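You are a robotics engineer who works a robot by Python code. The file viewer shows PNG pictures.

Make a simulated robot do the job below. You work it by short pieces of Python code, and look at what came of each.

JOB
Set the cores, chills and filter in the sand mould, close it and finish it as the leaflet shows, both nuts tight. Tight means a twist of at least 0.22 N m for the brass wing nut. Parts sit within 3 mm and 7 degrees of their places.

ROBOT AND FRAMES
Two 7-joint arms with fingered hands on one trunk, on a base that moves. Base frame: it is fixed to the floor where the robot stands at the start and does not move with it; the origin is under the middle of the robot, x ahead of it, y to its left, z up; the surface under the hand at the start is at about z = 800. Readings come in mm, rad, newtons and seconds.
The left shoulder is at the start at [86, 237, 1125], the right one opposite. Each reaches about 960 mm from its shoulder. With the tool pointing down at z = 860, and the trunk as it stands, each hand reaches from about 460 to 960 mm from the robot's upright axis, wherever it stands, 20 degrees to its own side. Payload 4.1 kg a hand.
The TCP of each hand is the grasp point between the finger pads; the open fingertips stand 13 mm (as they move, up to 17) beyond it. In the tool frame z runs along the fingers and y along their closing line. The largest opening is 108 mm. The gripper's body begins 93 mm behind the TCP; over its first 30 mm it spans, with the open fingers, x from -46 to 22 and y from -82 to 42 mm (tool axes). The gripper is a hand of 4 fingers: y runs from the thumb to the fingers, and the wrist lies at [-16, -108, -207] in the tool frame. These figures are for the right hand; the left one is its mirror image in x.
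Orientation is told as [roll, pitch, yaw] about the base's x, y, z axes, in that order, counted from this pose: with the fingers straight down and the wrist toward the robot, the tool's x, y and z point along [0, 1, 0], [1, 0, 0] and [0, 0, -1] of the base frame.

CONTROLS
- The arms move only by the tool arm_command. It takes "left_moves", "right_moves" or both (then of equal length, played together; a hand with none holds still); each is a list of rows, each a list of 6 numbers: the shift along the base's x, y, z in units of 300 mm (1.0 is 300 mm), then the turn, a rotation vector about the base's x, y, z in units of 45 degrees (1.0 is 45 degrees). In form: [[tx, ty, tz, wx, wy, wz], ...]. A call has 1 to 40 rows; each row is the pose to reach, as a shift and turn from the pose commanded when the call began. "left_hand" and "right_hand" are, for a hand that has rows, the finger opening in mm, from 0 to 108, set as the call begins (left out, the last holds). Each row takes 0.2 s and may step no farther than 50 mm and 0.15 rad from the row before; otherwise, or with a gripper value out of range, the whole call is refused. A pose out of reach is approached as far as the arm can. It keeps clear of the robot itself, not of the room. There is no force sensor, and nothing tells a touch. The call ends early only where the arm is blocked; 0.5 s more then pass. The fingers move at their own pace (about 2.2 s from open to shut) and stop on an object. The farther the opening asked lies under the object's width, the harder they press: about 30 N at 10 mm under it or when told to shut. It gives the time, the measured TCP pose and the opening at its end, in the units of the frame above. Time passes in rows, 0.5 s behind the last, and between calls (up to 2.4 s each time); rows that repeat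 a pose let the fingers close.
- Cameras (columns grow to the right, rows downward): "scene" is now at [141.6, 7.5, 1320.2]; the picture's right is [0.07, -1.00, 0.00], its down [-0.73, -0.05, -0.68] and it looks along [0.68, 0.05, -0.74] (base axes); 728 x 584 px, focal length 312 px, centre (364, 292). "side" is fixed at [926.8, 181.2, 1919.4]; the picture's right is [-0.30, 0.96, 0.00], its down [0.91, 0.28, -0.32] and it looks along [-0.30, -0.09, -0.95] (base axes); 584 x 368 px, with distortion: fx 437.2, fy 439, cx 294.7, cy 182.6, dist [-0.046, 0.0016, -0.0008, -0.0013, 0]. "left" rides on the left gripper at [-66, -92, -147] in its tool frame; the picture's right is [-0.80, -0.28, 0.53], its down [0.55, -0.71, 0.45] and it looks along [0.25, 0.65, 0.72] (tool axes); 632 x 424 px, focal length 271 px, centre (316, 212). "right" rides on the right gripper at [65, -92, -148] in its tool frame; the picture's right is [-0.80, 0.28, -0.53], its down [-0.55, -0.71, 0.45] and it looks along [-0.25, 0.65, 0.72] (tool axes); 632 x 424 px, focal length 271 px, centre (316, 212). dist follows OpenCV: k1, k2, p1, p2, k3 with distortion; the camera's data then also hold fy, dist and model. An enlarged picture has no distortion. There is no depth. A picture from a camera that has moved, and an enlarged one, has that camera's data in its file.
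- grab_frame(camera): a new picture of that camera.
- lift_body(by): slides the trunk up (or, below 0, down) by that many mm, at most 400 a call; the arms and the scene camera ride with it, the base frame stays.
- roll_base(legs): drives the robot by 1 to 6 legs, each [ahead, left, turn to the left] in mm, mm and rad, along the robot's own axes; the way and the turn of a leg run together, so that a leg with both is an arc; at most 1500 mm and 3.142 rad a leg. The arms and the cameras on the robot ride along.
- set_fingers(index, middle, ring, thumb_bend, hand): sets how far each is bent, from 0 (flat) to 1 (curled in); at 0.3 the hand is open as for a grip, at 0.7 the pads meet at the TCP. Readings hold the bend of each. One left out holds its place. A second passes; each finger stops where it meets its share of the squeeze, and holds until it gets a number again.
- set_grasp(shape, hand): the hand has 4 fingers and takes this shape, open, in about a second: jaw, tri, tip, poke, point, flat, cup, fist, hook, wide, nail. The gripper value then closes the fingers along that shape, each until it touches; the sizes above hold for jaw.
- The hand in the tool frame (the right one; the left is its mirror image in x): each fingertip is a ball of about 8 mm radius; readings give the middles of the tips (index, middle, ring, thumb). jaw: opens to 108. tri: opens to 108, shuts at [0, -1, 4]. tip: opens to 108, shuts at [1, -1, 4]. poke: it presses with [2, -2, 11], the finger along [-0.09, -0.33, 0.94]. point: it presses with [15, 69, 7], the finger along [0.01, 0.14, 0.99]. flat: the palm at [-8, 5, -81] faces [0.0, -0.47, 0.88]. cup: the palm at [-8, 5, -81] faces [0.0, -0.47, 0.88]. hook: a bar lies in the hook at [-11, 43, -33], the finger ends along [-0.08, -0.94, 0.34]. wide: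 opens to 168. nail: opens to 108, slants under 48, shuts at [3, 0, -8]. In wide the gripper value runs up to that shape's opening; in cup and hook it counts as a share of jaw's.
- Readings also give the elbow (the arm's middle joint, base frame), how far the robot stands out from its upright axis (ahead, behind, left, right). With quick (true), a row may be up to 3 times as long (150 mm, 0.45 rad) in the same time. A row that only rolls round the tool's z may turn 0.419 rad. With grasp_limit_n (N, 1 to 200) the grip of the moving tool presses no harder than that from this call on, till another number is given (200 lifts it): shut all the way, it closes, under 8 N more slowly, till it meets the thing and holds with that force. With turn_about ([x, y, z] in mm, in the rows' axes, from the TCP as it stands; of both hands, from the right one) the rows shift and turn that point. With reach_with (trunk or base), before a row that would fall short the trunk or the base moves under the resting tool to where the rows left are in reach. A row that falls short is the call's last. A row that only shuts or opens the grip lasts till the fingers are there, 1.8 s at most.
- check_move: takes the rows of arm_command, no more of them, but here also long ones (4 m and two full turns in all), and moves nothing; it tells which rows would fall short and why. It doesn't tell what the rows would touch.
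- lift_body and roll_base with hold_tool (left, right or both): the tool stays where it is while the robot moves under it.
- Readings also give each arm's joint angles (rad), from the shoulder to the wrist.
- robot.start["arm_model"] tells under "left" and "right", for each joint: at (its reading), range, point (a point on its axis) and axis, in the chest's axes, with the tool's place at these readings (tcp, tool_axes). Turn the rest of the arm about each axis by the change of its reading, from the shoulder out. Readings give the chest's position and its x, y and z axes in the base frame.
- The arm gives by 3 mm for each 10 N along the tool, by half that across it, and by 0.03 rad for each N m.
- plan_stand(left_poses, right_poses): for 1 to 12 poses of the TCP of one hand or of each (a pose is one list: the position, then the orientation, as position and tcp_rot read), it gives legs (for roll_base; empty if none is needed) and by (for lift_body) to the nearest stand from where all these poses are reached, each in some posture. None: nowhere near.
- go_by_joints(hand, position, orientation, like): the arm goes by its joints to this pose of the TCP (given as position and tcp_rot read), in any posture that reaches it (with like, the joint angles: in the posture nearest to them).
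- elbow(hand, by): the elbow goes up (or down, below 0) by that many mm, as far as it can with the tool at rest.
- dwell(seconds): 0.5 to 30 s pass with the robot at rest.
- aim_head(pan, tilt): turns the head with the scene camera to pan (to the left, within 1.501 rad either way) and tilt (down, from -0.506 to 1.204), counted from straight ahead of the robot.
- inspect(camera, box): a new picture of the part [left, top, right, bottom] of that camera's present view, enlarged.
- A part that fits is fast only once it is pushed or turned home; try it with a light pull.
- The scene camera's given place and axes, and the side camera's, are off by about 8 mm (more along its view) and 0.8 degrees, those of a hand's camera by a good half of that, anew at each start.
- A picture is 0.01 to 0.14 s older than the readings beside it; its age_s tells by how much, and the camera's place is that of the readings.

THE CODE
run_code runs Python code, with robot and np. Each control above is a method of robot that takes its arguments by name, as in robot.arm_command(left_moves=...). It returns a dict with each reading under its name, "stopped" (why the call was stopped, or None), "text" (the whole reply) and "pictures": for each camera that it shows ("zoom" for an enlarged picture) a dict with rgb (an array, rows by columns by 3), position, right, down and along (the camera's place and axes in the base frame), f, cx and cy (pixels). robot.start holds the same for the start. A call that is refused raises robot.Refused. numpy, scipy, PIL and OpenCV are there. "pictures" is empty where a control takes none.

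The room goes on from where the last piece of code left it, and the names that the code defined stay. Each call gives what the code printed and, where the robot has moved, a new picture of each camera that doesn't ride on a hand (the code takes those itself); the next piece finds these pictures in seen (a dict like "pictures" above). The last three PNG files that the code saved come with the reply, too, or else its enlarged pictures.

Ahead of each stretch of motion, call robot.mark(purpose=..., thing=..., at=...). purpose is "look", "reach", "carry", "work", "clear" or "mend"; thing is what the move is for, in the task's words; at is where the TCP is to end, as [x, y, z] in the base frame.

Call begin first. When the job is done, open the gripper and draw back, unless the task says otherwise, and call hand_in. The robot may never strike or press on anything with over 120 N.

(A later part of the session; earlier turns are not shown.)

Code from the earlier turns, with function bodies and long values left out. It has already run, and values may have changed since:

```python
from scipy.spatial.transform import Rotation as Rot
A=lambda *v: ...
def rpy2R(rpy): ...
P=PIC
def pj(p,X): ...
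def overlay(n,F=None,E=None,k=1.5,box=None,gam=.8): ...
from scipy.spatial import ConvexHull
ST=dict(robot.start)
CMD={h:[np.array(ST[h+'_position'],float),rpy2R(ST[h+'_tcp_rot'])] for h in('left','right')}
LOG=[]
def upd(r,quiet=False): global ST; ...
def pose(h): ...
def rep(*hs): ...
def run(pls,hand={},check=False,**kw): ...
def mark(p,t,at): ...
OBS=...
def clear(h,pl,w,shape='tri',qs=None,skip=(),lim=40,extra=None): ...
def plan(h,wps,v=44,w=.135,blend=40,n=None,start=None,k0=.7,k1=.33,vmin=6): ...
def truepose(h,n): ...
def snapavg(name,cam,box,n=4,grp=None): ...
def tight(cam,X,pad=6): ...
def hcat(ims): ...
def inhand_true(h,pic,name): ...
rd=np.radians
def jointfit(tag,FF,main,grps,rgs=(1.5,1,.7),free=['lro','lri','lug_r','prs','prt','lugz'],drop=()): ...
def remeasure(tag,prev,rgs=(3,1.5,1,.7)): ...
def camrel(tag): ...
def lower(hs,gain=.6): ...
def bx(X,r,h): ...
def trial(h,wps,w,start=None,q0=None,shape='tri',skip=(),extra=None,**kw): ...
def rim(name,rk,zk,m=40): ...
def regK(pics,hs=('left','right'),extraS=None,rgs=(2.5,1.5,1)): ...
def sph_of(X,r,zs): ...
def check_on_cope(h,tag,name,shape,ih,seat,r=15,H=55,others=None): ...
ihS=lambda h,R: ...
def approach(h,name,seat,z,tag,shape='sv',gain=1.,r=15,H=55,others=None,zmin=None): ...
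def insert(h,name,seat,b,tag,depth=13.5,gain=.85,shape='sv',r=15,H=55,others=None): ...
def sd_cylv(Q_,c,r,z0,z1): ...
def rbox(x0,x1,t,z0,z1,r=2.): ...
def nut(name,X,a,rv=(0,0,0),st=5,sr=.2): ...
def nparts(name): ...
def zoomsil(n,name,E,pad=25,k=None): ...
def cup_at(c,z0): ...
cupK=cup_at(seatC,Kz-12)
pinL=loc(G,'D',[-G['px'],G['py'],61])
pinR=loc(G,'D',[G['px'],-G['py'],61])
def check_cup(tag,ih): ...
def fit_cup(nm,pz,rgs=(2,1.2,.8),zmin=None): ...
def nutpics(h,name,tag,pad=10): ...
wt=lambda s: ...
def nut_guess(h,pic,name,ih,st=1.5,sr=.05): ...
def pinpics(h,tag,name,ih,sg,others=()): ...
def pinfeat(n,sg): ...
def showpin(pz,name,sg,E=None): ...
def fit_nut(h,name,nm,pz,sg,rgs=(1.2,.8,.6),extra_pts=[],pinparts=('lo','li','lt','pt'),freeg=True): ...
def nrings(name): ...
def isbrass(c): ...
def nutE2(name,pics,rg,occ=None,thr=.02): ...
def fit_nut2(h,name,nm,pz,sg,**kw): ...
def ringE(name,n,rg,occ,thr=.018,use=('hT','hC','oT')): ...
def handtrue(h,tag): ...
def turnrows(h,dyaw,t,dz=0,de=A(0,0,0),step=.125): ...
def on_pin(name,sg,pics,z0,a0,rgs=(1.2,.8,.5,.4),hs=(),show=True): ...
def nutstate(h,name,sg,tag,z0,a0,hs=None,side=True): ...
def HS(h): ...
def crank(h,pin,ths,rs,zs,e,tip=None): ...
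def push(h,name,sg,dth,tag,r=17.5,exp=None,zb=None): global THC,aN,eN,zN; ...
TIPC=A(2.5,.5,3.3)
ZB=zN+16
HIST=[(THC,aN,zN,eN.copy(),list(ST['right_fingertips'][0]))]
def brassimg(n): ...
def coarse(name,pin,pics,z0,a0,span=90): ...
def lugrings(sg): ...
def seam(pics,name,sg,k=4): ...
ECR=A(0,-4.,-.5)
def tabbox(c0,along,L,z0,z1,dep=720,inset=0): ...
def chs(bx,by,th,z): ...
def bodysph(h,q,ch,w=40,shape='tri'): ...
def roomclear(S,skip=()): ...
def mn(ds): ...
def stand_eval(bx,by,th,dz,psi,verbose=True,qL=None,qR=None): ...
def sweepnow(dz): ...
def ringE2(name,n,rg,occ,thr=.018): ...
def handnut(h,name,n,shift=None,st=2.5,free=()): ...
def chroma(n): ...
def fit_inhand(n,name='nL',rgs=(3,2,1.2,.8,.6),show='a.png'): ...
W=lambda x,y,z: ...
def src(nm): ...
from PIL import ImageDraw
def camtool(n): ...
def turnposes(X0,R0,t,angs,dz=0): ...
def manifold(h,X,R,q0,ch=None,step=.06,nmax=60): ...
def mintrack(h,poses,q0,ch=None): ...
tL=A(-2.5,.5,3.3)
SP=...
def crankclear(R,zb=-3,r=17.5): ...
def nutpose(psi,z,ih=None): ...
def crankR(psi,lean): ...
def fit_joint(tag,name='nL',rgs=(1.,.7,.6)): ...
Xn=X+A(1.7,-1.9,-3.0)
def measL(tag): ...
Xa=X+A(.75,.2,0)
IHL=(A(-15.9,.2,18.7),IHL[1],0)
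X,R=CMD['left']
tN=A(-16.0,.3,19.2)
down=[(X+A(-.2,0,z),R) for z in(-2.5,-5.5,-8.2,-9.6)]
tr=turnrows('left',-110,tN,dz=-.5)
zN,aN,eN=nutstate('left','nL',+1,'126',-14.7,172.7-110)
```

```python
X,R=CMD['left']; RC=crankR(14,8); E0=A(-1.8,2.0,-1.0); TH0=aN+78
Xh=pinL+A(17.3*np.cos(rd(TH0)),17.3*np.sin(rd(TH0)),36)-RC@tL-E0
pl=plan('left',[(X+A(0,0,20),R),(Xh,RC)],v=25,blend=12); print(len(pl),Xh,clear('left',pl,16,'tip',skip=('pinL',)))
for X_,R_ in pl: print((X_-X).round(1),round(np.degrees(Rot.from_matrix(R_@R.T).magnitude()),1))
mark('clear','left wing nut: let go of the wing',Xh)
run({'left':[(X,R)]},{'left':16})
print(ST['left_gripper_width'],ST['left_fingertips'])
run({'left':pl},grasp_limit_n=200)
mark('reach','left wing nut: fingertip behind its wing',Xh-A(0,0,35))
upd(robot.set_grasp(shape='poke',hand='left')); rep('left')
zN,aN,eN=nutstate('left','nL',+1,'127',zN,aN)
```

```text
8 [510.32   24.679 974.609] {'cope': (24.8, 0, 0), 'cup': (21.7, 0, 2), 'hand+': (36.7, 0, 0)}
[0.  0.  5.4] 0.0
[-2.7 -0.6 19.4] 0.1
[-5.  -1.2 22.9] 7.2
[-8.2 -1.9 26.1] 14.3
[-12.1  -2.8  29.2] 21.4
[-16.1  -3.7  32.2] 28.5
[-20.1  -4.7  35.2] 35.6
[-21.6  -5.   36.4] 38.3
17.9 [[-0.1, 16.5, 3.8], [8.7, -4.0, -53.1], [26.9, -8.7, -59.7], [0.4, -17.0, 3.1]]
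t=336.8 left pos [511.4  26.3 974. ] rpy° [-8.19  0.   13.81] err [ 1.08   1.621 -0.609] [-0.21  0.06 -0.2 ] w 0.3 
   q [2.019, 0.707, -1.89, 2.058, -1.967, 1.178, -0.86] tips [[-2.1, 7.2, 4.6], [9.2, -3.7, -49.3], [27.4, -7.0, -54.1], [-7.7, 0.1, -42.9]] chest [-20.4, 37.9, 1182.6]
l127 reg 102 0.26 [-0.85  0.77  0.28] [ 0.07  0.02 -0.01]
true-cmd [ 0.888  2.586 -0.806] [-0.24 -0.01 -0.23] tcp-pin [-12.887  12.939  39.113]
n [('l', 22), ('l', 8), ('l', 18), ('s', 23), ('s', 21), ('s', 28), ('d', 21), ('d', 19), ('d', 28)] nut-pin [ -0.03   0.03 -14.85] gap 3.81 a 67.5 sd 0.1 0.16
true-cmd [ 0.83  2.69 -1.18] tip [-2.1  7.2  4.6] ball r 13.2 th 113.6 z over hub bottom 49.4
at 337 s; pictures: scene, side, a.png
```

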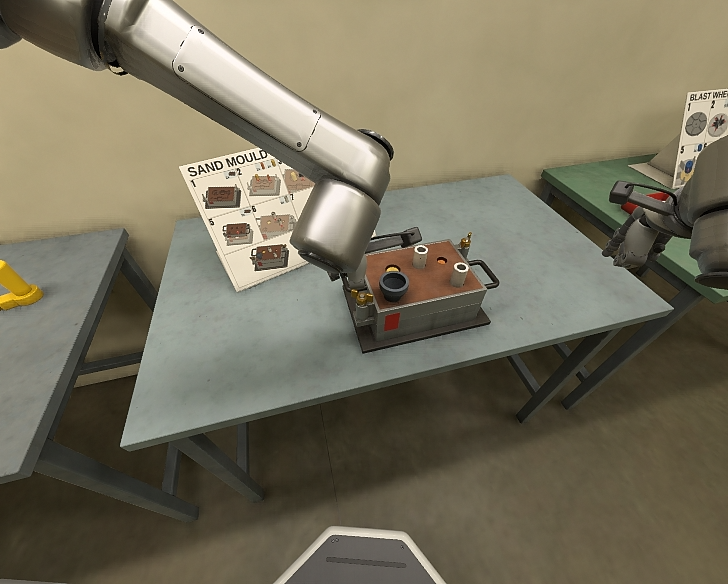

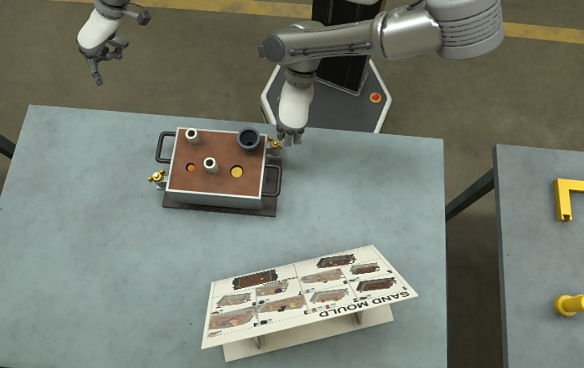

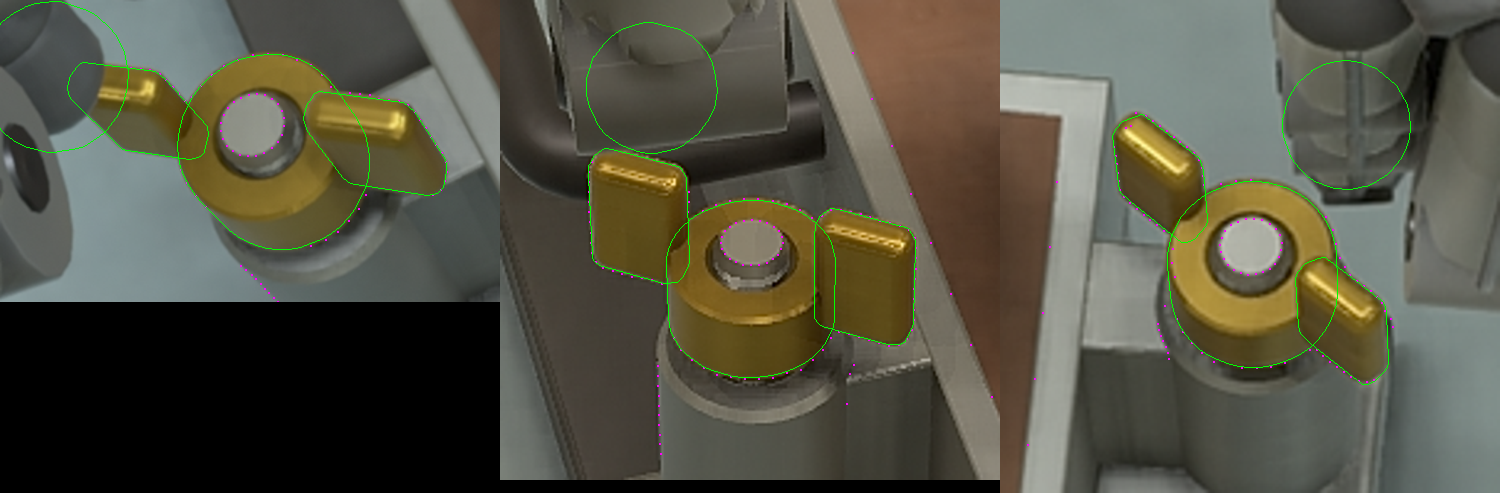

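```python
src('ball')
X,R=truepose('left','l127')
ims=[]
for cam,n,grp in(('left','l127t','gl127'),('side','d127t',P['d127z'].get('grp') if 'd127z' in P else None),('scene','s127t',P['s127z'].get('grp') if 's127z' in P else None)):
    W=np.array([X+A(a,b,c) for a in(-22,22) for b in(-22,22) for c in(-15,25)]); snapavg(n,cam,tight(cam,W),2,grp=grp)
    im=overlay(n,None,None,k=1.); d=ImageDraw.Draw(im)
    for t,col in((A(-2.5,.5,3.3),(0,255,0)),(A(-2.1,7.2,4.6),(255,0,0))):
        sp=np.random.randn(600,3); sp=sp/np.linalg.norm(sp,axis=1)[:,None]*8+X+R@t; q=pj(P[n],sp); h_=q[ConvexHull(q).vertices]; d.line([tuple(v) for v in np.vstack([h_,h_[:1]])],fill=col)
    ims.append(im)
hcat(ims).save('a.png')
```

```text
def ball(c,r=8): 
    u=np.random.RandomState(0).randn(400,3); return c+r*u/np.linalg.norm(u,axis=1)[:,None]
at 337 s; pictures: a.png
```

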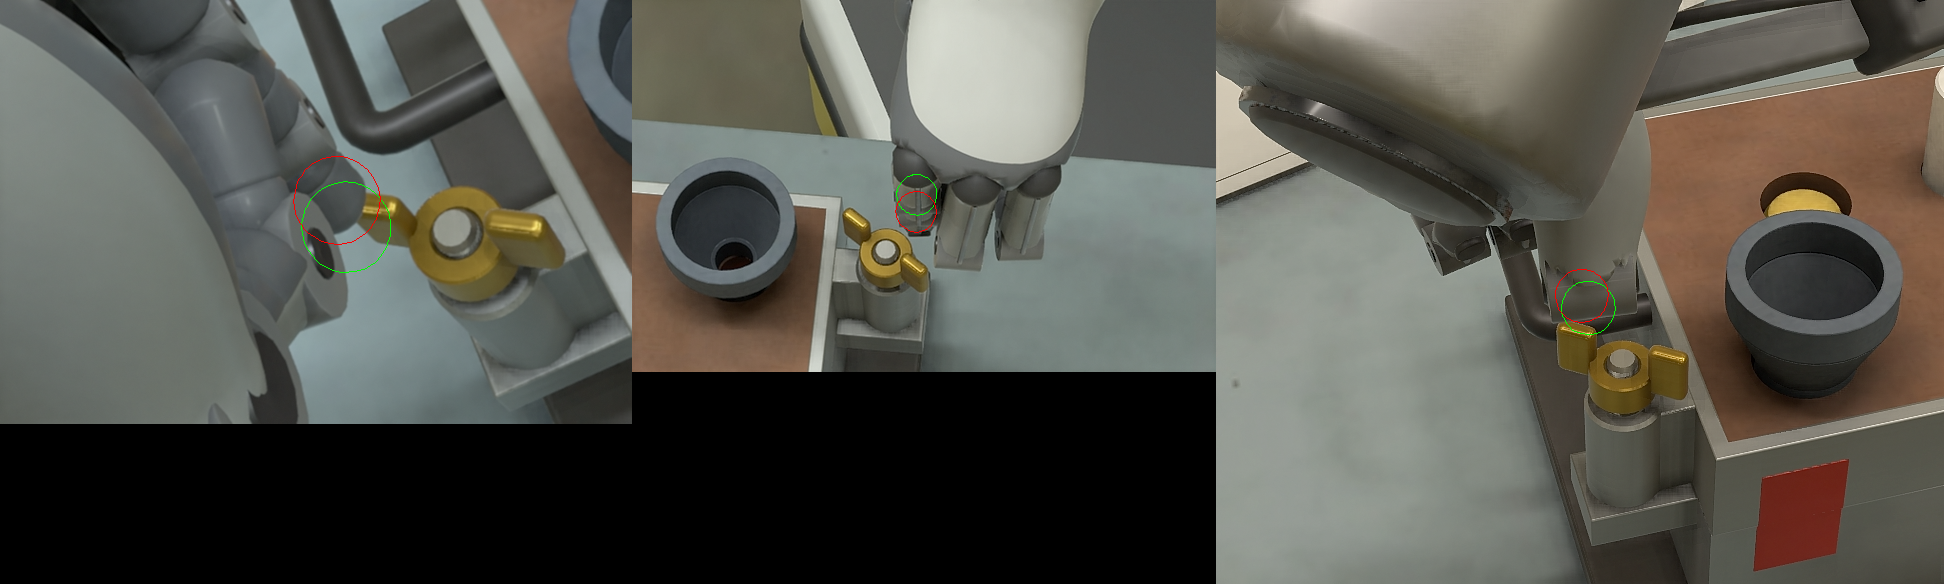

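```python
for L in LOG:
    if L.get('right_shape')=='poke':
        X=A(*L['right_position']); R=rpy2R(L['right_tcp_rot']); t=A(*L['right_fingertips'][0]); b=X+R@t-pinR
        print(L['clock'],t,L['right_bend'],'r',np.hypot(*b[:2]).round(1),'th',np.degrees(np.arctan2(b[1],b[0])).round(0),'z',b[2].round(1),'yaw',np.degrees(L['right_tcp_rot'][2]).round(0))
print(HIST); print(ECR,TIPC,ZB)
```

```text
247.8 [2.  6.1 5.5] [0.67, 0.91, 0.92, 1.0] r 25.7 th -87.0 z 20.4 yaw -80.0
254.3 [ 3.5 -4.3  1.7] [0.72, 0.93, 0.95, 1.0] r 30.5 th 63.0 z 3.4 yaw -80.0
259.9 [2.4 4.6 3.5] [0.7, 0.93, 0.95, 1.0] r 27.7 th -114.0 z -6.4 yaw -80.0
263.4 [1.8 0.5 3. ] [0.71, 0.93, 0.95, 1.0] r 19.7 th -60.0 z -3.6 yaw -80.0
264.4 [1.8 5.4 4.7] [0.68, 0.93, 0.95, 1.0] r 25.6 th -83.0 z -4.0 yaw -80.0
266.4 [1.6 3.7 4.5] [0.69, 0.93, 0.95, 1.0] r 19.0 th -128.0 z -3.6 yaw -80.0
267.4 [1.9 1.3 3.7] [0.71, 0.93, 0.95, 1.0] r 17.5 th -148.0 z -5.6 yaw -80.0
268.8 [1.9 1.3 3.7] [0.7, 0.93, 0.95, 1.0] r 15.4 th 177.0 z -5.0 yaw -80.0
270.1 [1.6 7.4 4.4] [0.66, 0.93, 0.95, 1.0] r 13.3 th 177.0 z -4.9 yaw -80.0
[(-134, np.float64(26.454769494015363), np.float64(-19.03249571105505), array([-0.917, -2.643,  2.422]), [1.6, 3.7, 4.5]), (np.float64(-159.0), np.float64(1.3030354254679137), np.float64(-19.393191206834672), array([ 0.014, -5.418, -1.962]), [1.9, 1.3, 3.7]), (np.float64(-189.0), np.float64(-29.90055241366796), np.float64(-19.104661104677007), array([ 0.049, -5.579, -1.19 ]), [1.9, 1.3, 3.7]), (np.float64(-224.0), np.float64(-37.19419402433435), np.float64(-19.377022438892595), array([-2.478, -9.463,  0.086]), [1.6, 7.4, 4.4])]
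[ 0.  -4.  -0.5] [2.5 0.5 3.3] -2.734297814859815
at 337 s; pictures: none, as the robot has not moved
```

```python
ECR=A(-.6,2.3,-1.0); TIPC=A(-2.5,.5,3.3); tip0=A(-2.2,7.6,4.4); RC=CMD['left'][1]
def cpose(th,r,z,tip): return (pinL+A(r*np.cos(rd(th)),r*np.sin(rd(th)),z)-RC@tip-ECR,RC)
A0=172.7
def znut(a): return -14.38-(A0-a)/360*1.5
rowsL=[cpose(172,17,28,tip0),cpose(188,19.5,17,tip0),cpose(190,19.5,7,tip0),cpose(184,19,2,tip0)]
for th,u in((168,.3),(148,.65),(126,.9)): rowsL.append(cpose(th,17.3,1.3,tip0*(1-u)+TIPC*u))
ths=np.arange(104,-372,-21.6)
for th in ths: rowsL.append(cpose(th,17.2,znut(min(67.5,th-35))+16.1,TIPC))
print(len(rowsL),ths[-1],[np.round(p[0]-CMD['left'][0],1) for p in rowsL[:8]])
print(min((cupK(SP[:,:3]@R_.T+X_+ECR)-SP[:,3]).min() for X_,R_ in rowsL))
mark('work','left wing nut: spin it down by its wing',rowsL[-1][0])
run({'left':rowsL}); THC=ths[-1]; rep('left')
zN,aN,eN=nutstate('left','nL',+1,'128',znut(THC-35),THC-35)
```

```text
30 -371.1999999999999 [array([-10.5,  -9.4,  -6.9]), array([-13. , -14.5, -17.9]), array([-12.9, -15.2, -27.9]), array([-12.6, -13.1, -32.9]), array([ -8.5,  -7.6, -33.9]), array([ -3.9,  -1.4, -34.3]), array([  2.3,   3.9, -34.6]), array([  9. ,   6.8, -34.7])]
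8.469710062559049
t=343.3 left pos [539.3  14.  937.3] rpy° [-8.19  0.   13.92] err [-1.066  2.59  -0.617] [-0.21  0.06 -0.08] w 0.3 
   q [1.948, 0.639, -1.918, 1.944, -2.021, 1.138, -0.874] tips [[-0.8, 5.9, 5.2], [8.7, -3.7, -51.5], [26.4, -7.9, -60.0], [-5.7, -3.6, -43.0]] chest [-21.0, 40.6, 1182.8]
l128 reg 103 0.28 [-0.68  0.01  2.  ] [0.07 0.   0.03]
true-cmd [ 0.375  3.749 -1.75 ] [-0.21  0.   -0.14] tcp-pin [16.646  0.833  1.477]
n [('l', 9), ('l', 16), ('l', 8), ('s', 26), ('s', 14)] nut-pin [ -0.36   0.01 -16.48] gap 2.18 a -384.9 sd 0.3 0.28
true-cmd [ 0.4   3.63 -2.  ] tip [-0.8  5.9  5.2] ball r 22.8 th 1.6 z over hub bottom 12.7
at 343 s; pictures: scene, side, a.png
```

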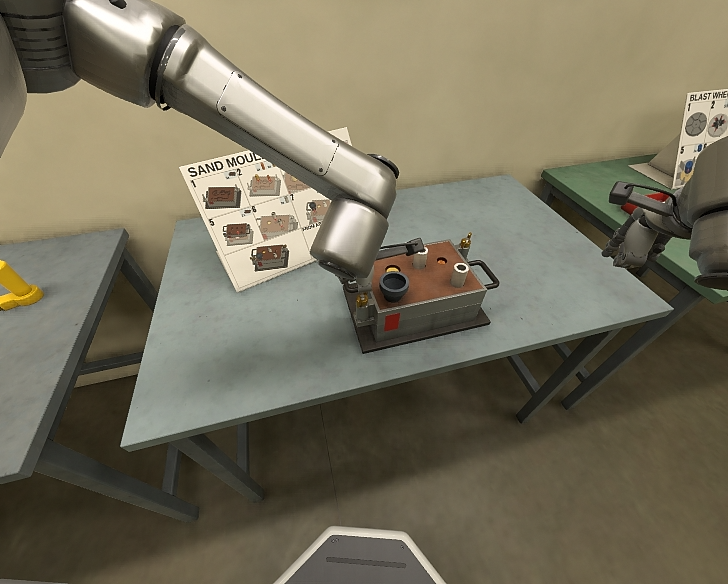

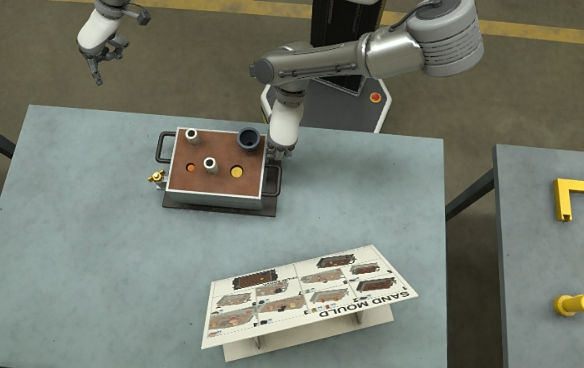

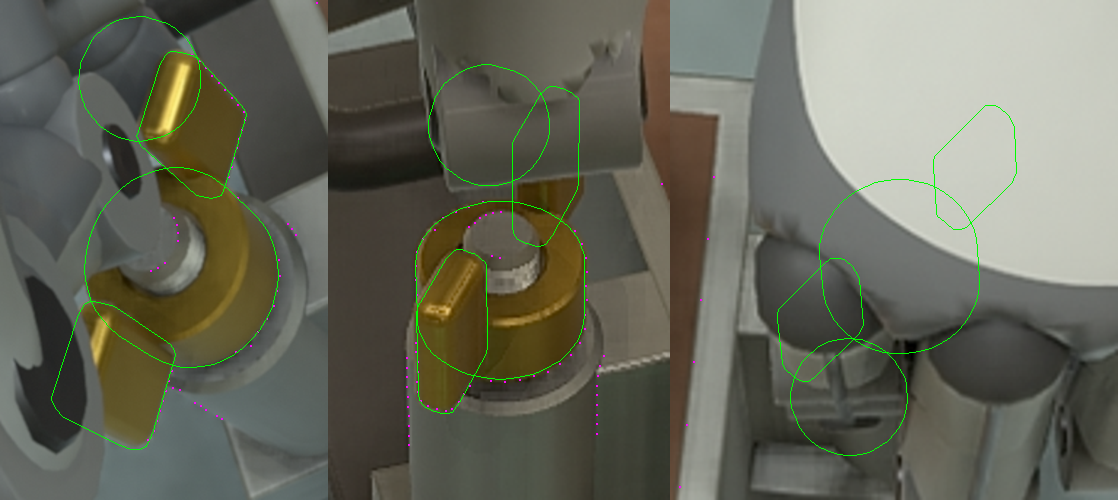

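```python
ECR_old,TIP_old=ECR.copy(),TIPC.copy()
ECR=A(-.2,2.6,-1.6); TIPC=A(-1.7,4.0,4.6)
ths=THC-21.6*np.arange(1,19); rowsL=[]
for i,th in enumerate(ths):
    p_=cpose(th,17.2,znut(th-32)+16.0,TIPC); rowsL.append(p_)
print(ths[-1],[np.round(p[0]-CMD['left'][0],1) for p in rowsL[:3]],min((cupK(SP[:,:3]@R_.T+X_+ECR)-SP[:,3]).min() for X_,R_ in rowsL))
mark('work','left wing nut: spin it down by its wing',rowsL[-1][0])
run({'left':rowsL}); THC=ths[-1]; rep('left')
zN,aN,eN=nutstate('left','nL',+1,'129',znut(THC-30),THC-30)
```

```text
-759.9999999999999 [array([-6.1, -7.7,  1.8]), array([-10.5, -12.4,   1.7]), array([-16.4, -15.1,   1.6])] 7.3401566968863
t=347.6 left pos [531.2  17.8 940.2] rpy° [-7.45 -0.17 14.15] err [-1.819 15.846  1.999] [0.55 0.07 0.15] w 0.3 
   q [1.969, 0.62, -1.927, 1.953, -2.002, 1.147, -0.859] tips [[-3.1, -2.7, 1.4], [8.7, -3.7, -51.5], [26.4, -7.9, -60.0], [-5.7, -3.6, -43.0]] chest [-22.8, 43.8, 1183.5]
l129 reg 99 0.26 [0.24 1.09 0.54] [0.03 0.06 0.03]
true-cmd [-2.315 15.937  0.894] [0.52 0.07 0.08] tcp-pin [6.61  3.565 4.405]
n [('l', 10), ('l', 26), ('l', 8), ('s', 20), ('s', 19), ('d', 12)] nut-pin [ -0.2   -0.07 -18.2 ] gap 0.46 a -757.8 sd 0.19 0.27
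true-cmd [-2.42 15.9   0.83] tip [-3.1 -2.7  1.4] ball r 4.7 th -3.5 z over hub bottom 21.6
at 348 s; pictures: scene, side, a.png
```

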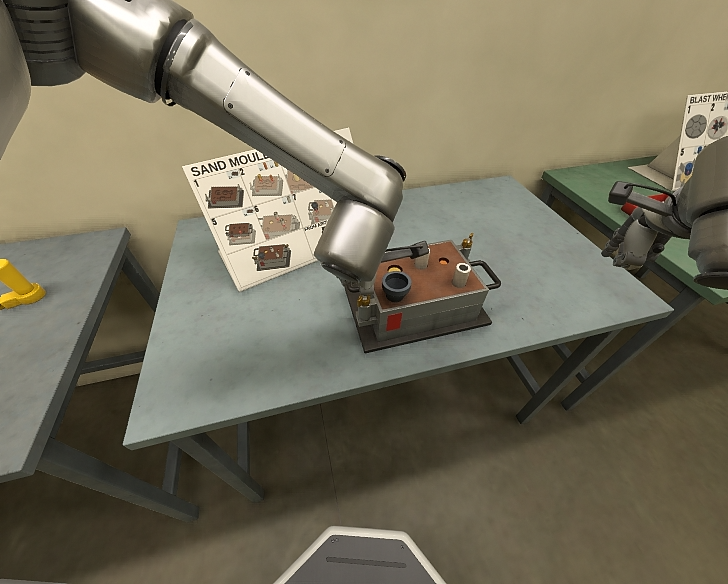

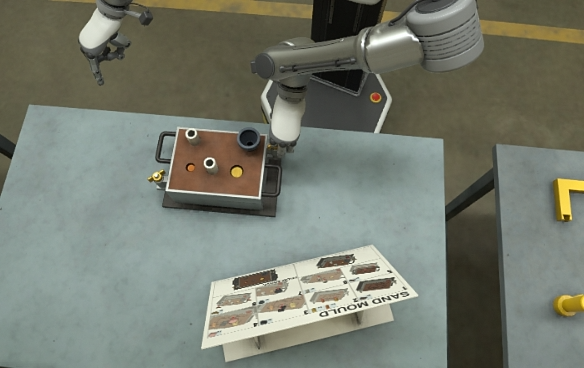

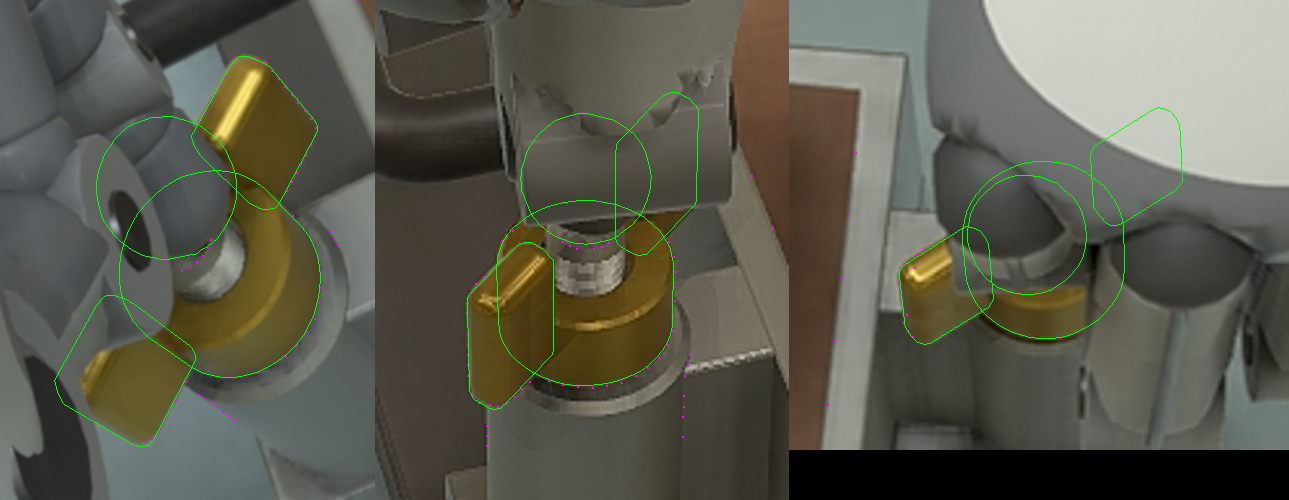

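```python
X,R=CMD['left']; Xu=X+A(-1.8,13.3,3.0)
p3=cpose(18,19,zN+24,A(-2,3,4)); print(Xu,p3[0])
mark('mend','left wing nut: free the fingertip from the hub',p3[0])
run({'left':[(X+(Xu-X)*A(.7,.7,.6),R),(Xu+A(1,2,1.5),R),(p3[0]*.6+Xu*.4+A(0,0,1.5),R),p3]}); rep('left')
zN,aN,eN=nutstate('left','nL',+1,'130',zN,aN)
```

```text
[531.219  15.254 941.201] [538.833  19.331 945.763]
t=348.9 left pos [537.9  21.1 945.6] rpy° [-8.02 -0.06 13.81] err [-0.933  1.769 -0.163] [-0.03  0.04 -0.2 ] w 0.3 
   q [1.97, 0.66, -1.93, 1.963, -2.011, 1.126, -0.878] tips [[-3.1, -2.7, 1.4], [8.7, -3.7, -51.5], [26.4, -7.9, -60.0], [-5.7, -3.6, -43.0]] chest [-19.6, 39.1, 1182.2]
l130 reg 103 0.24 [0.51 1.59 0.25] [0.06 0.05 0.03]
true-cmd [-1.941  1.683 -1.38 ] [-0.06  0.02 -0.27] tcp-pin [12.797  6.689  9.693]
n [('l', 18), ('l', 30), ('l', 23), ('s', 22), ('s', 20), ('s', 20), ('d', 13)] nut-pin [ -0.24  -0.14 -18.21] gap 0.45 a -758.5 sd 0.16 0.2
true-cmd [-2.    1.67 -1.5 ] tip [-3.1 -2.7  1.4] ball r 11.3 th 14.7 z over hub bottom 26.8
at 349 s; pictures: scene, side, a.png
```

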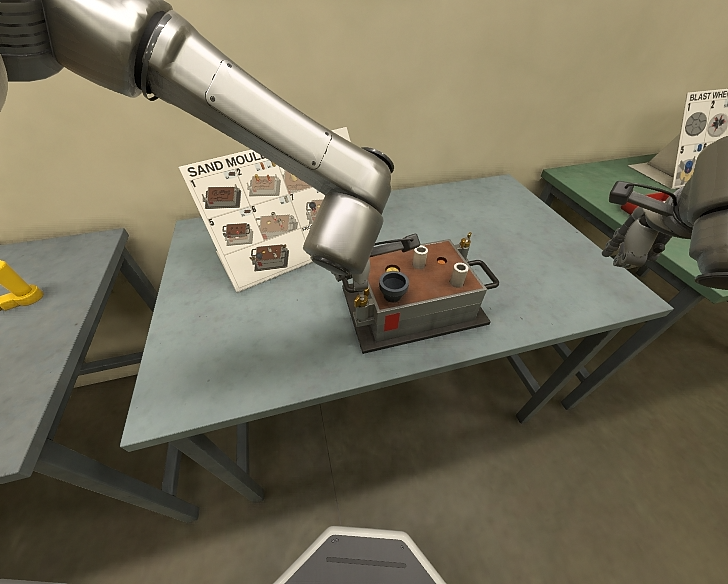

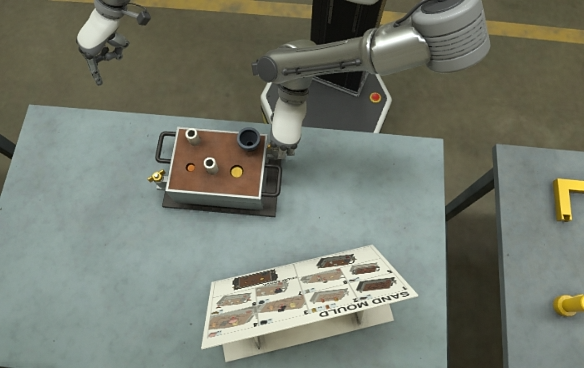

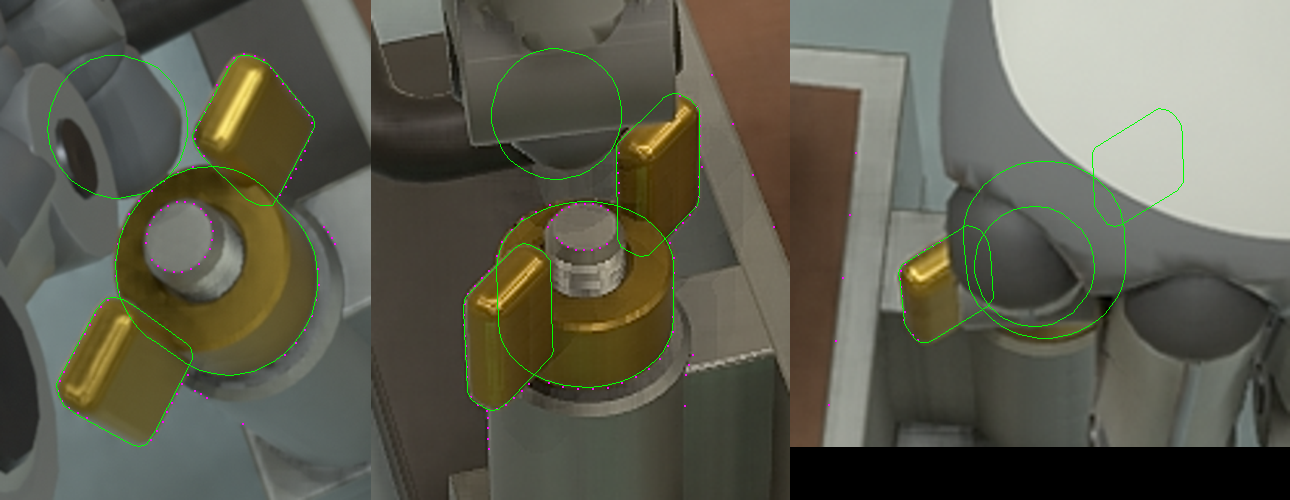

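```python
ECR=A(-.5,2.6,-1.5); tipA=A(-3.1,-2.7,1.4); TIPC=A(-1.3,7.0,4.7); ZB=zN+11.5
rowsL=[cpose(14,21,zN+23,tipA),cpose(12,21.5,zN+14.7,tipA),cpose(4,19.3,zN+13.1,(tipA+TIPC)/2),cpose(-3,19.3,ZB,TIPC)]
THC=-3.-720
for th in(-11,-20,-29): rowsL.append(cpose(th,19.3,ZB,TIPC))
print([np.round(p[0]-CMD['left'][0],1) for p in rowsL])
SPx=SP.copy(); SPx[0,:3]=TIPC; SPx[1,:3]+=A(1,5,1); SPx[2,:3]+=A(.6,3.5,.5); SPx[3,:3]+=A(.3,2,0)
for th in range(-20,-140,-15):
    X_,R_=cpose(th,19.3,ZB,TIPC); d=cupK(SPx[:,:3]@R_.T+X_+ECR)-SPx[:,3]; d2=OBS['cope'](SPx[:,:3]@R_.T+X_+ECR)-SPx[:,3]; print(th,d.min().round(1),d.argmin(),d2.min().round(1))
mark('work','left wing nut: tighten it',rowsL[-1][0])
run({'left':rowsL}); THC=-29.-720; rep('left')
zN,aN,eN=nutstate('left','nL',+1,'131',zN,aN-15); HIST=[(THC,aN,zN,eN.copy(),list(ST['left_fingertips'][0]))]
```

```text
[array([ 8. ,  1.3, -3.8]), array([  8.6,   0.7, -12.1]), array([  2.3,  -4.3, -12. ]), array([ -2.2,  -8.4, -11.8]), array([ -2.6, -11.1, -11.8]), array([ -3.4, -14. , -11.8]), array([ -4.6, -16.8, -11.8])]
-20 14.3 14 10.4
-35 11.4 14 8.2
-50 8.5 2 7.0
-65 6.1 2 6.6
-80 5.4 2 6.5
-95 6.6 2 6.7
-110 9.4 2 7.4
-125 13.4 3 8.9
t=350.8 left pos [534.4   5.3 933.4] rpy° [-8.02 -0.11 13.87] err [ 0.195  2.743 -0.537] [-0.02 -0.01 -0.14] w 0.3 
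   q [1.95, 0.607, -1.916, 1.937, -2.019, 1.147, -0.85] tips [[-2.3, 1.4, 2.9], [8.7, -3.7, -51.5], [26.4, -7.9, -60.0], [-5.7, -3.6, -43.0]] chest [-19.3, 39.2, 1182.2]
l131 reg 99 0.34 [-1.57 -0.43 -0.53] [ 0.07  0.02 -0.03]
true-cmd [0.538 3.743 0.783] [-0.06 -0.08 -0.17] tcp-pin [10.648 -8.026  0.031]
n [('l', 8), ('l', 9), ('s', 18), ('s', 11), ('s', 28)] nut-pin [  0.09  -0.05 -18.84] gap -0.18 a -798.8 sd 0.29 0.39
true-cmd [0.51 3.83 0.82] tip [-2.3  1.4  2.9] ball r 16.2 th -39.0 z over hub bottom 16.4
at 351 s; pictures: scene, side, a.png
```

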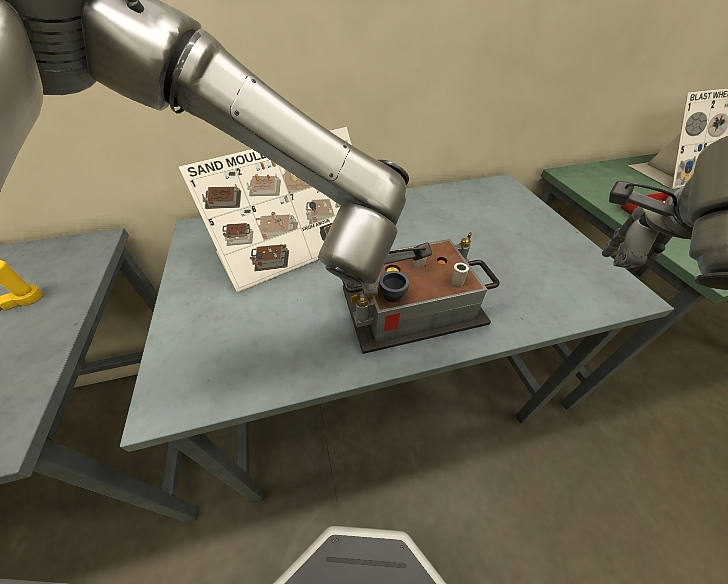

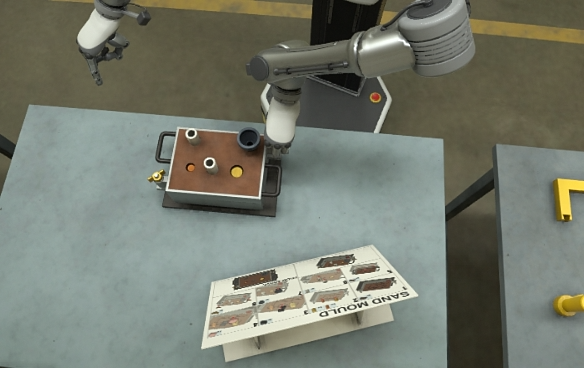

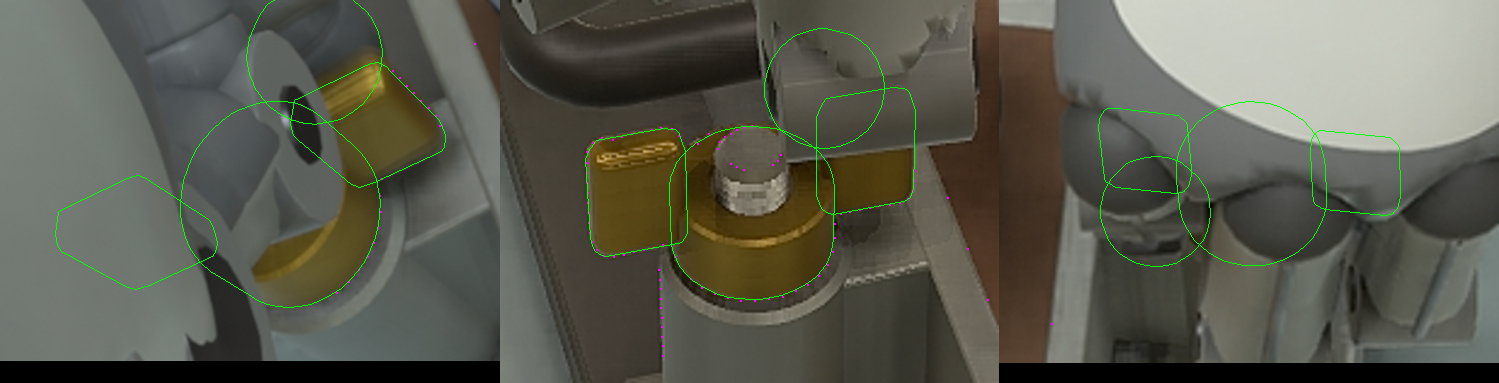

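```python
def tipof(th):
    ty=1.5+4*np.cos(rd(th-14)); return A(-2.3+.18*(ty-1.5),ty,3.0+.3*(ty-1.5))
ZB=-18.6+11.5
ths=[-47,-63,-80,-97,-114,-130]; rowsL=[cpose(th,19.1,ZB,tipof(th)) for th in ths]
print([np.round(p[0]-CMD['left'][0],1) for p in rowsL],[(cupK(SP[:,:3]@R_.T+X_+ECR)-SP[:,3]).min().round(1) for X_,R_ in rowsL])
mark('work','left wing nut: tighten it',rowsL[-1][0])
run({'left':rowsL}); THC=ths[-1]-720; rep('left')
zN,aN,eN=nutstate('left','nL',+1,'132',-18.8,THC-35); HIST.append((THC,aN,zN,eN.copy(),list(ST['left_fingertips'][0])))
```

```text
[array([-0.5, -3.3, -1.6]), array([-3.9, -5.9, -1.9]), array([-8.1, -7.3, -2.3]), array([-12.7,  -7. ,  -2.7]), array([-17.2,  -5.1,  -3. ]), array([-21. ,  -2. ,  -3.2])] [np.float64(9.3), np.float64(6.8), np.float64(6.0), np.float64(7.3), np.float64(10.4), np.float64(14.7)]
t=352.5 left pos [513.8   0.7 929.4] rpy° [-8.08 -0.11 13.81] err [ 0.561  0.142 -1.301] [-0.07 -0.03 -0.2 ] w 0.3 
   q [1.951, 0.586, -1.904, 1.99, -2.035, 1.182, -0.784] tips [[-2.9, -1.2, 3.0], [8.7, -3.7, -51.5], [26.4, -7.9, -60.0], [-5.7, -3.6, -43.0]] chest [-19.5, 38.7, 1182.2]
l132 reg 94 0.33 [-0.37  0.97  0.34] [ 0.02  0.08 -0.04]
true-cmd [ 0.048  0.596 -2.002] [-0.17 -0.03 -0.22] tcp-pin [-10.807 -13.172  -5.99 ]
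n [('d', 4), ('d', 9)] nut-pin [  0.09  -0.24 -17.98] gap 0.68 a -874.1 sd 0.74 0.7
true-cmd [ 0.08  0.63 -2.09] tip [-2.9 -1.2  3. ] ball r 20.0 th -123.8 z over hub bottom 9.3
at 353 s; pictures: scene, side, a.png
```

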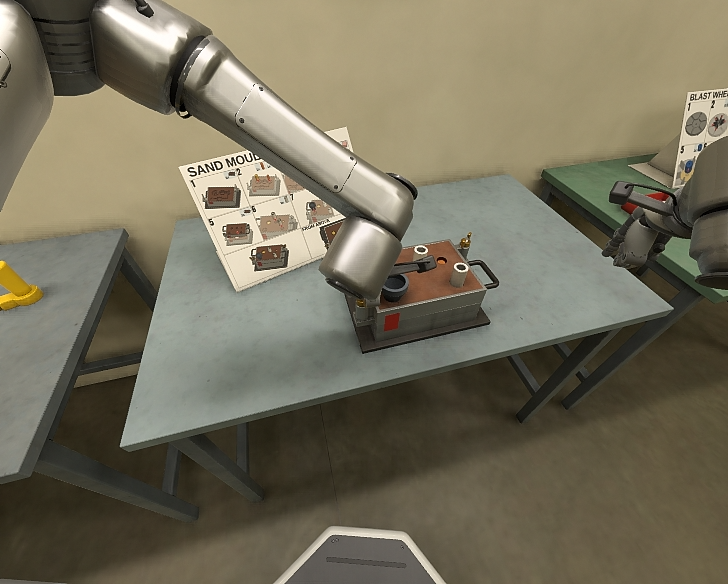

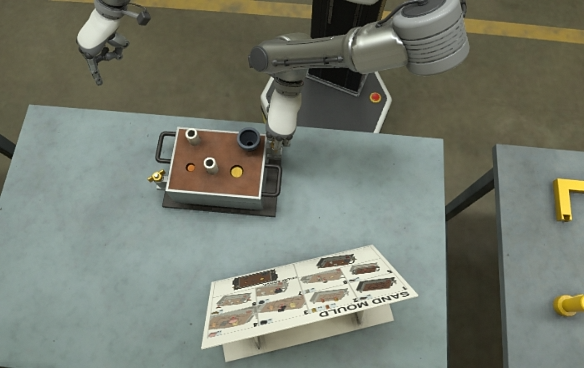

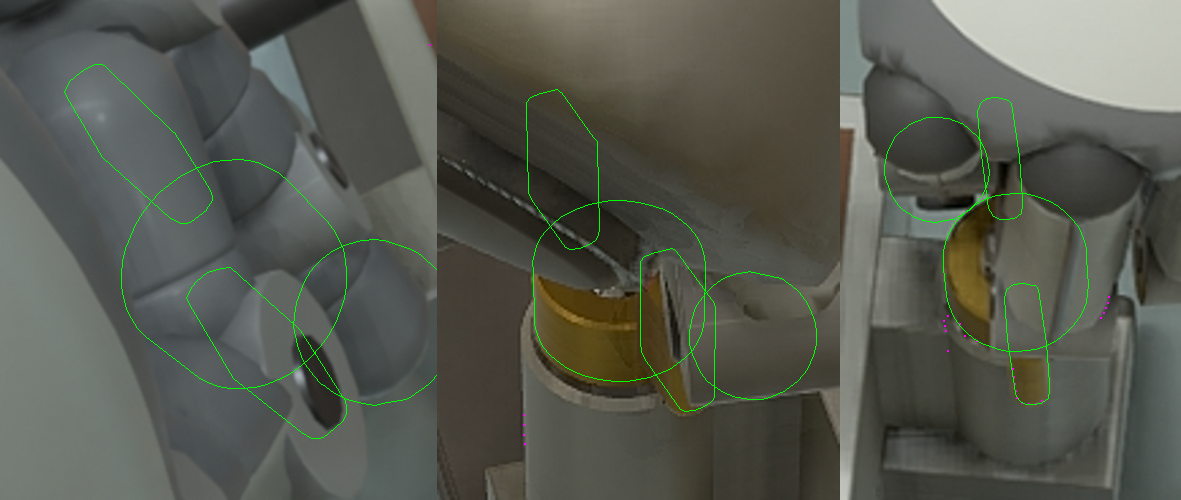

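```python
def pushL(th1,tag,exp,r=19.1):
    global THC,zN,aN,eN
    th0=THC+720; n=max(2,int(np.ceil(abs(th1-th0)/10))); ths=th0+(th1-th0)*np.arange(1,n+1)/n
    rowsL=[cpose(th,r,ZB,tipof(th)) for th in ths]; mark('work','left wing nut: tighten it',rowsL[-1][0])
    run({'left':rowsL}); THC=th1-720; rep('left')
    zN,aN,eN=nutstate('left','nL',+1,tag,-18.9,aN-exp); HIST.append((THC,aN,zN,eN.copy(),list(ST['left_fingertips'][0])))
    er=pose('left')[0]-CMD['left'][0]; ph=rd(aN-90); u=A(np.cos(ph),np.sin(ph),0)
    print('give along push: reading',(-(er-A(-.5,2.4,-.5))@u).round(2),'camera',(-(eN-ECR)@u).round(2))
    for t,a,z,e,tp in HIST: print(round(t,1),round(a,1),round(z,2),e.round(1),tp)
ZB=-18.9+12.3
pushL(-160,'133',25)
```

```text
t=353.6 left pos [506.3  11.8 930.8] rpy° [-8.02 -0.06 13.81] err [-1.964  2.866 -0.163] [-0.03  0.04 -0.2 ] w 0.3 
   q [1.953, 0.604, -1.908, 2.023, -2.046, 1.189, -0.768] tips [[-3.8, -3.1, 1.6], [8.7, -3.7, -51.5], [26.4, -7.9, -60.0], [-6.5, -4.3, -44.5]] chest [-21.0, 37.7, 1183.2]
l133 reg 96 0.34 [-0.8   1.26  1.37] [0.02 0.11 0.01]
true-cmd [-2.071  4.046 -1.628] [-0.12  0.06 -0.27] tcp-pin [-17.901  -1.345  -5.354]
n [('l', 7), ('l', 29), ('d', 10), ('d', 12)] nut-pin [  0.47  -0.07 -19.09] gap -0.43 a -915.1 sd 0.21 0.48
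true-cmd [-1.86  4.02 -2.01] tip [-3.8 -3.1  1.6] ball r 20.6 th -163.2 z over hub bottom 12.3
give along push: reading -0.07 camera -1.02
-749.0 -798.8 -18.84 [0.5 3.8 0.8] [-2.3, 1.4, 2.9]
-850 -874.1 -17.98 [ 0.1  0.6 -2.1] [-2.9, -1.2, 3.0]
-880 -915.1 -19.09 [-1.9  4.  -2. ] [-3.8, -3.1, 1.6]
at 354 s; pictures: scene, side, a.png
```

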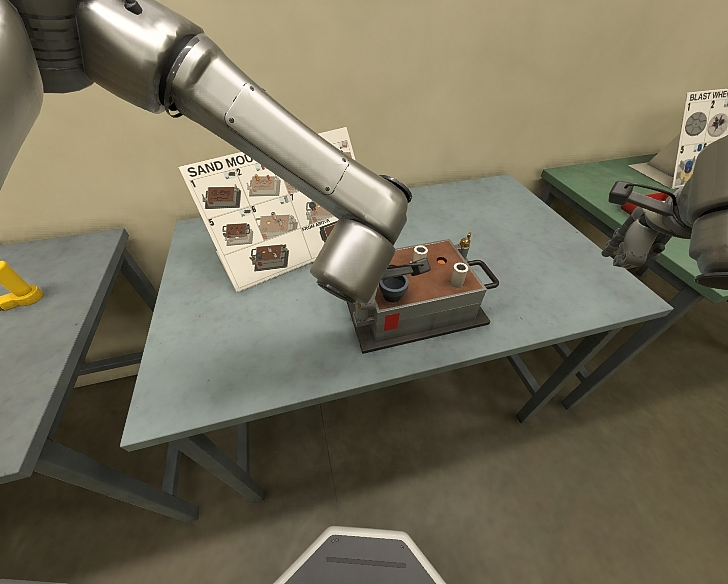

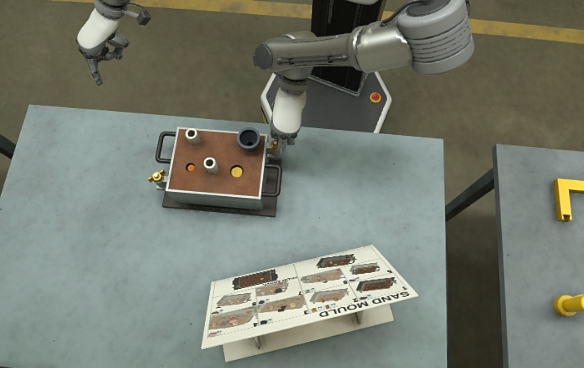

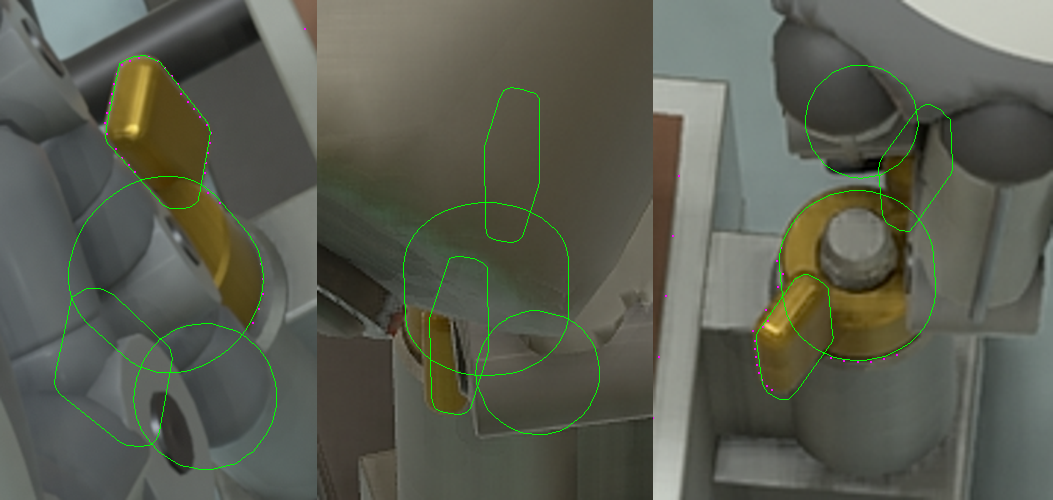

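```python
pushL(-192,'134',27,r=18.0)
```

```text
t=355.0 left pos [505.9  18.3 930.6] rpy° [-8.14  0.06 13.64] err [-2.347 -0.766 -0.486] [-0.17  0.13 -0.37] w 0.3 
   q [1.962, 0.62, -1.929, 2.042, -2.054, 1.173, -0.761] tips [[-3.0, -2.2, 2.2], [8.7, -3.7, -51.5], [26.4, -7.9, -60.0], [-6.5, -4.3, -44.5]] chest [-21.3, 36.6, 1183.1]
l134 reg 95 0.24 [-0.84  0.27  1.18] [0.05 0.04 0.  ]
true-cmd [-1.651  0.27  -1.143] [-0.21  0.09 -0.41] tcp-pin [-17.498   5.01   -4.747]
n [('l', 12), ('l', 31), ('d', 14), ('d', 23)] nut-pin [  0.23  -0.01 -19.2 ] gap -0.53 a -945.8 sd 0.15 0.41
true-cmd [-1.57  0.33 -1.52] tip [-3.  -2.2  2.2] ball r 18.8 th 175.9 z over hub bottom 12.3
give along push: reading 3.53 camera 2.35
-749.0 -798.8 -18.84 [0.5 3.8 0.8] [-2.3, 1.4, 2.9]
-850 -874.1 -17.98 [ 0.1  0.6 -2.1] [-2.9, -1.2, 3.0]
-880 -915.1 -19.09 [-1.9  4.  -2. ] [-3.8, -3.1, 1.6]
-912 -945.8 -19.2 [-1.6  0.3 -1.5] [-3.0, -2.2, 2.2]
at 355 s; pictures: scene, side, a.png
```

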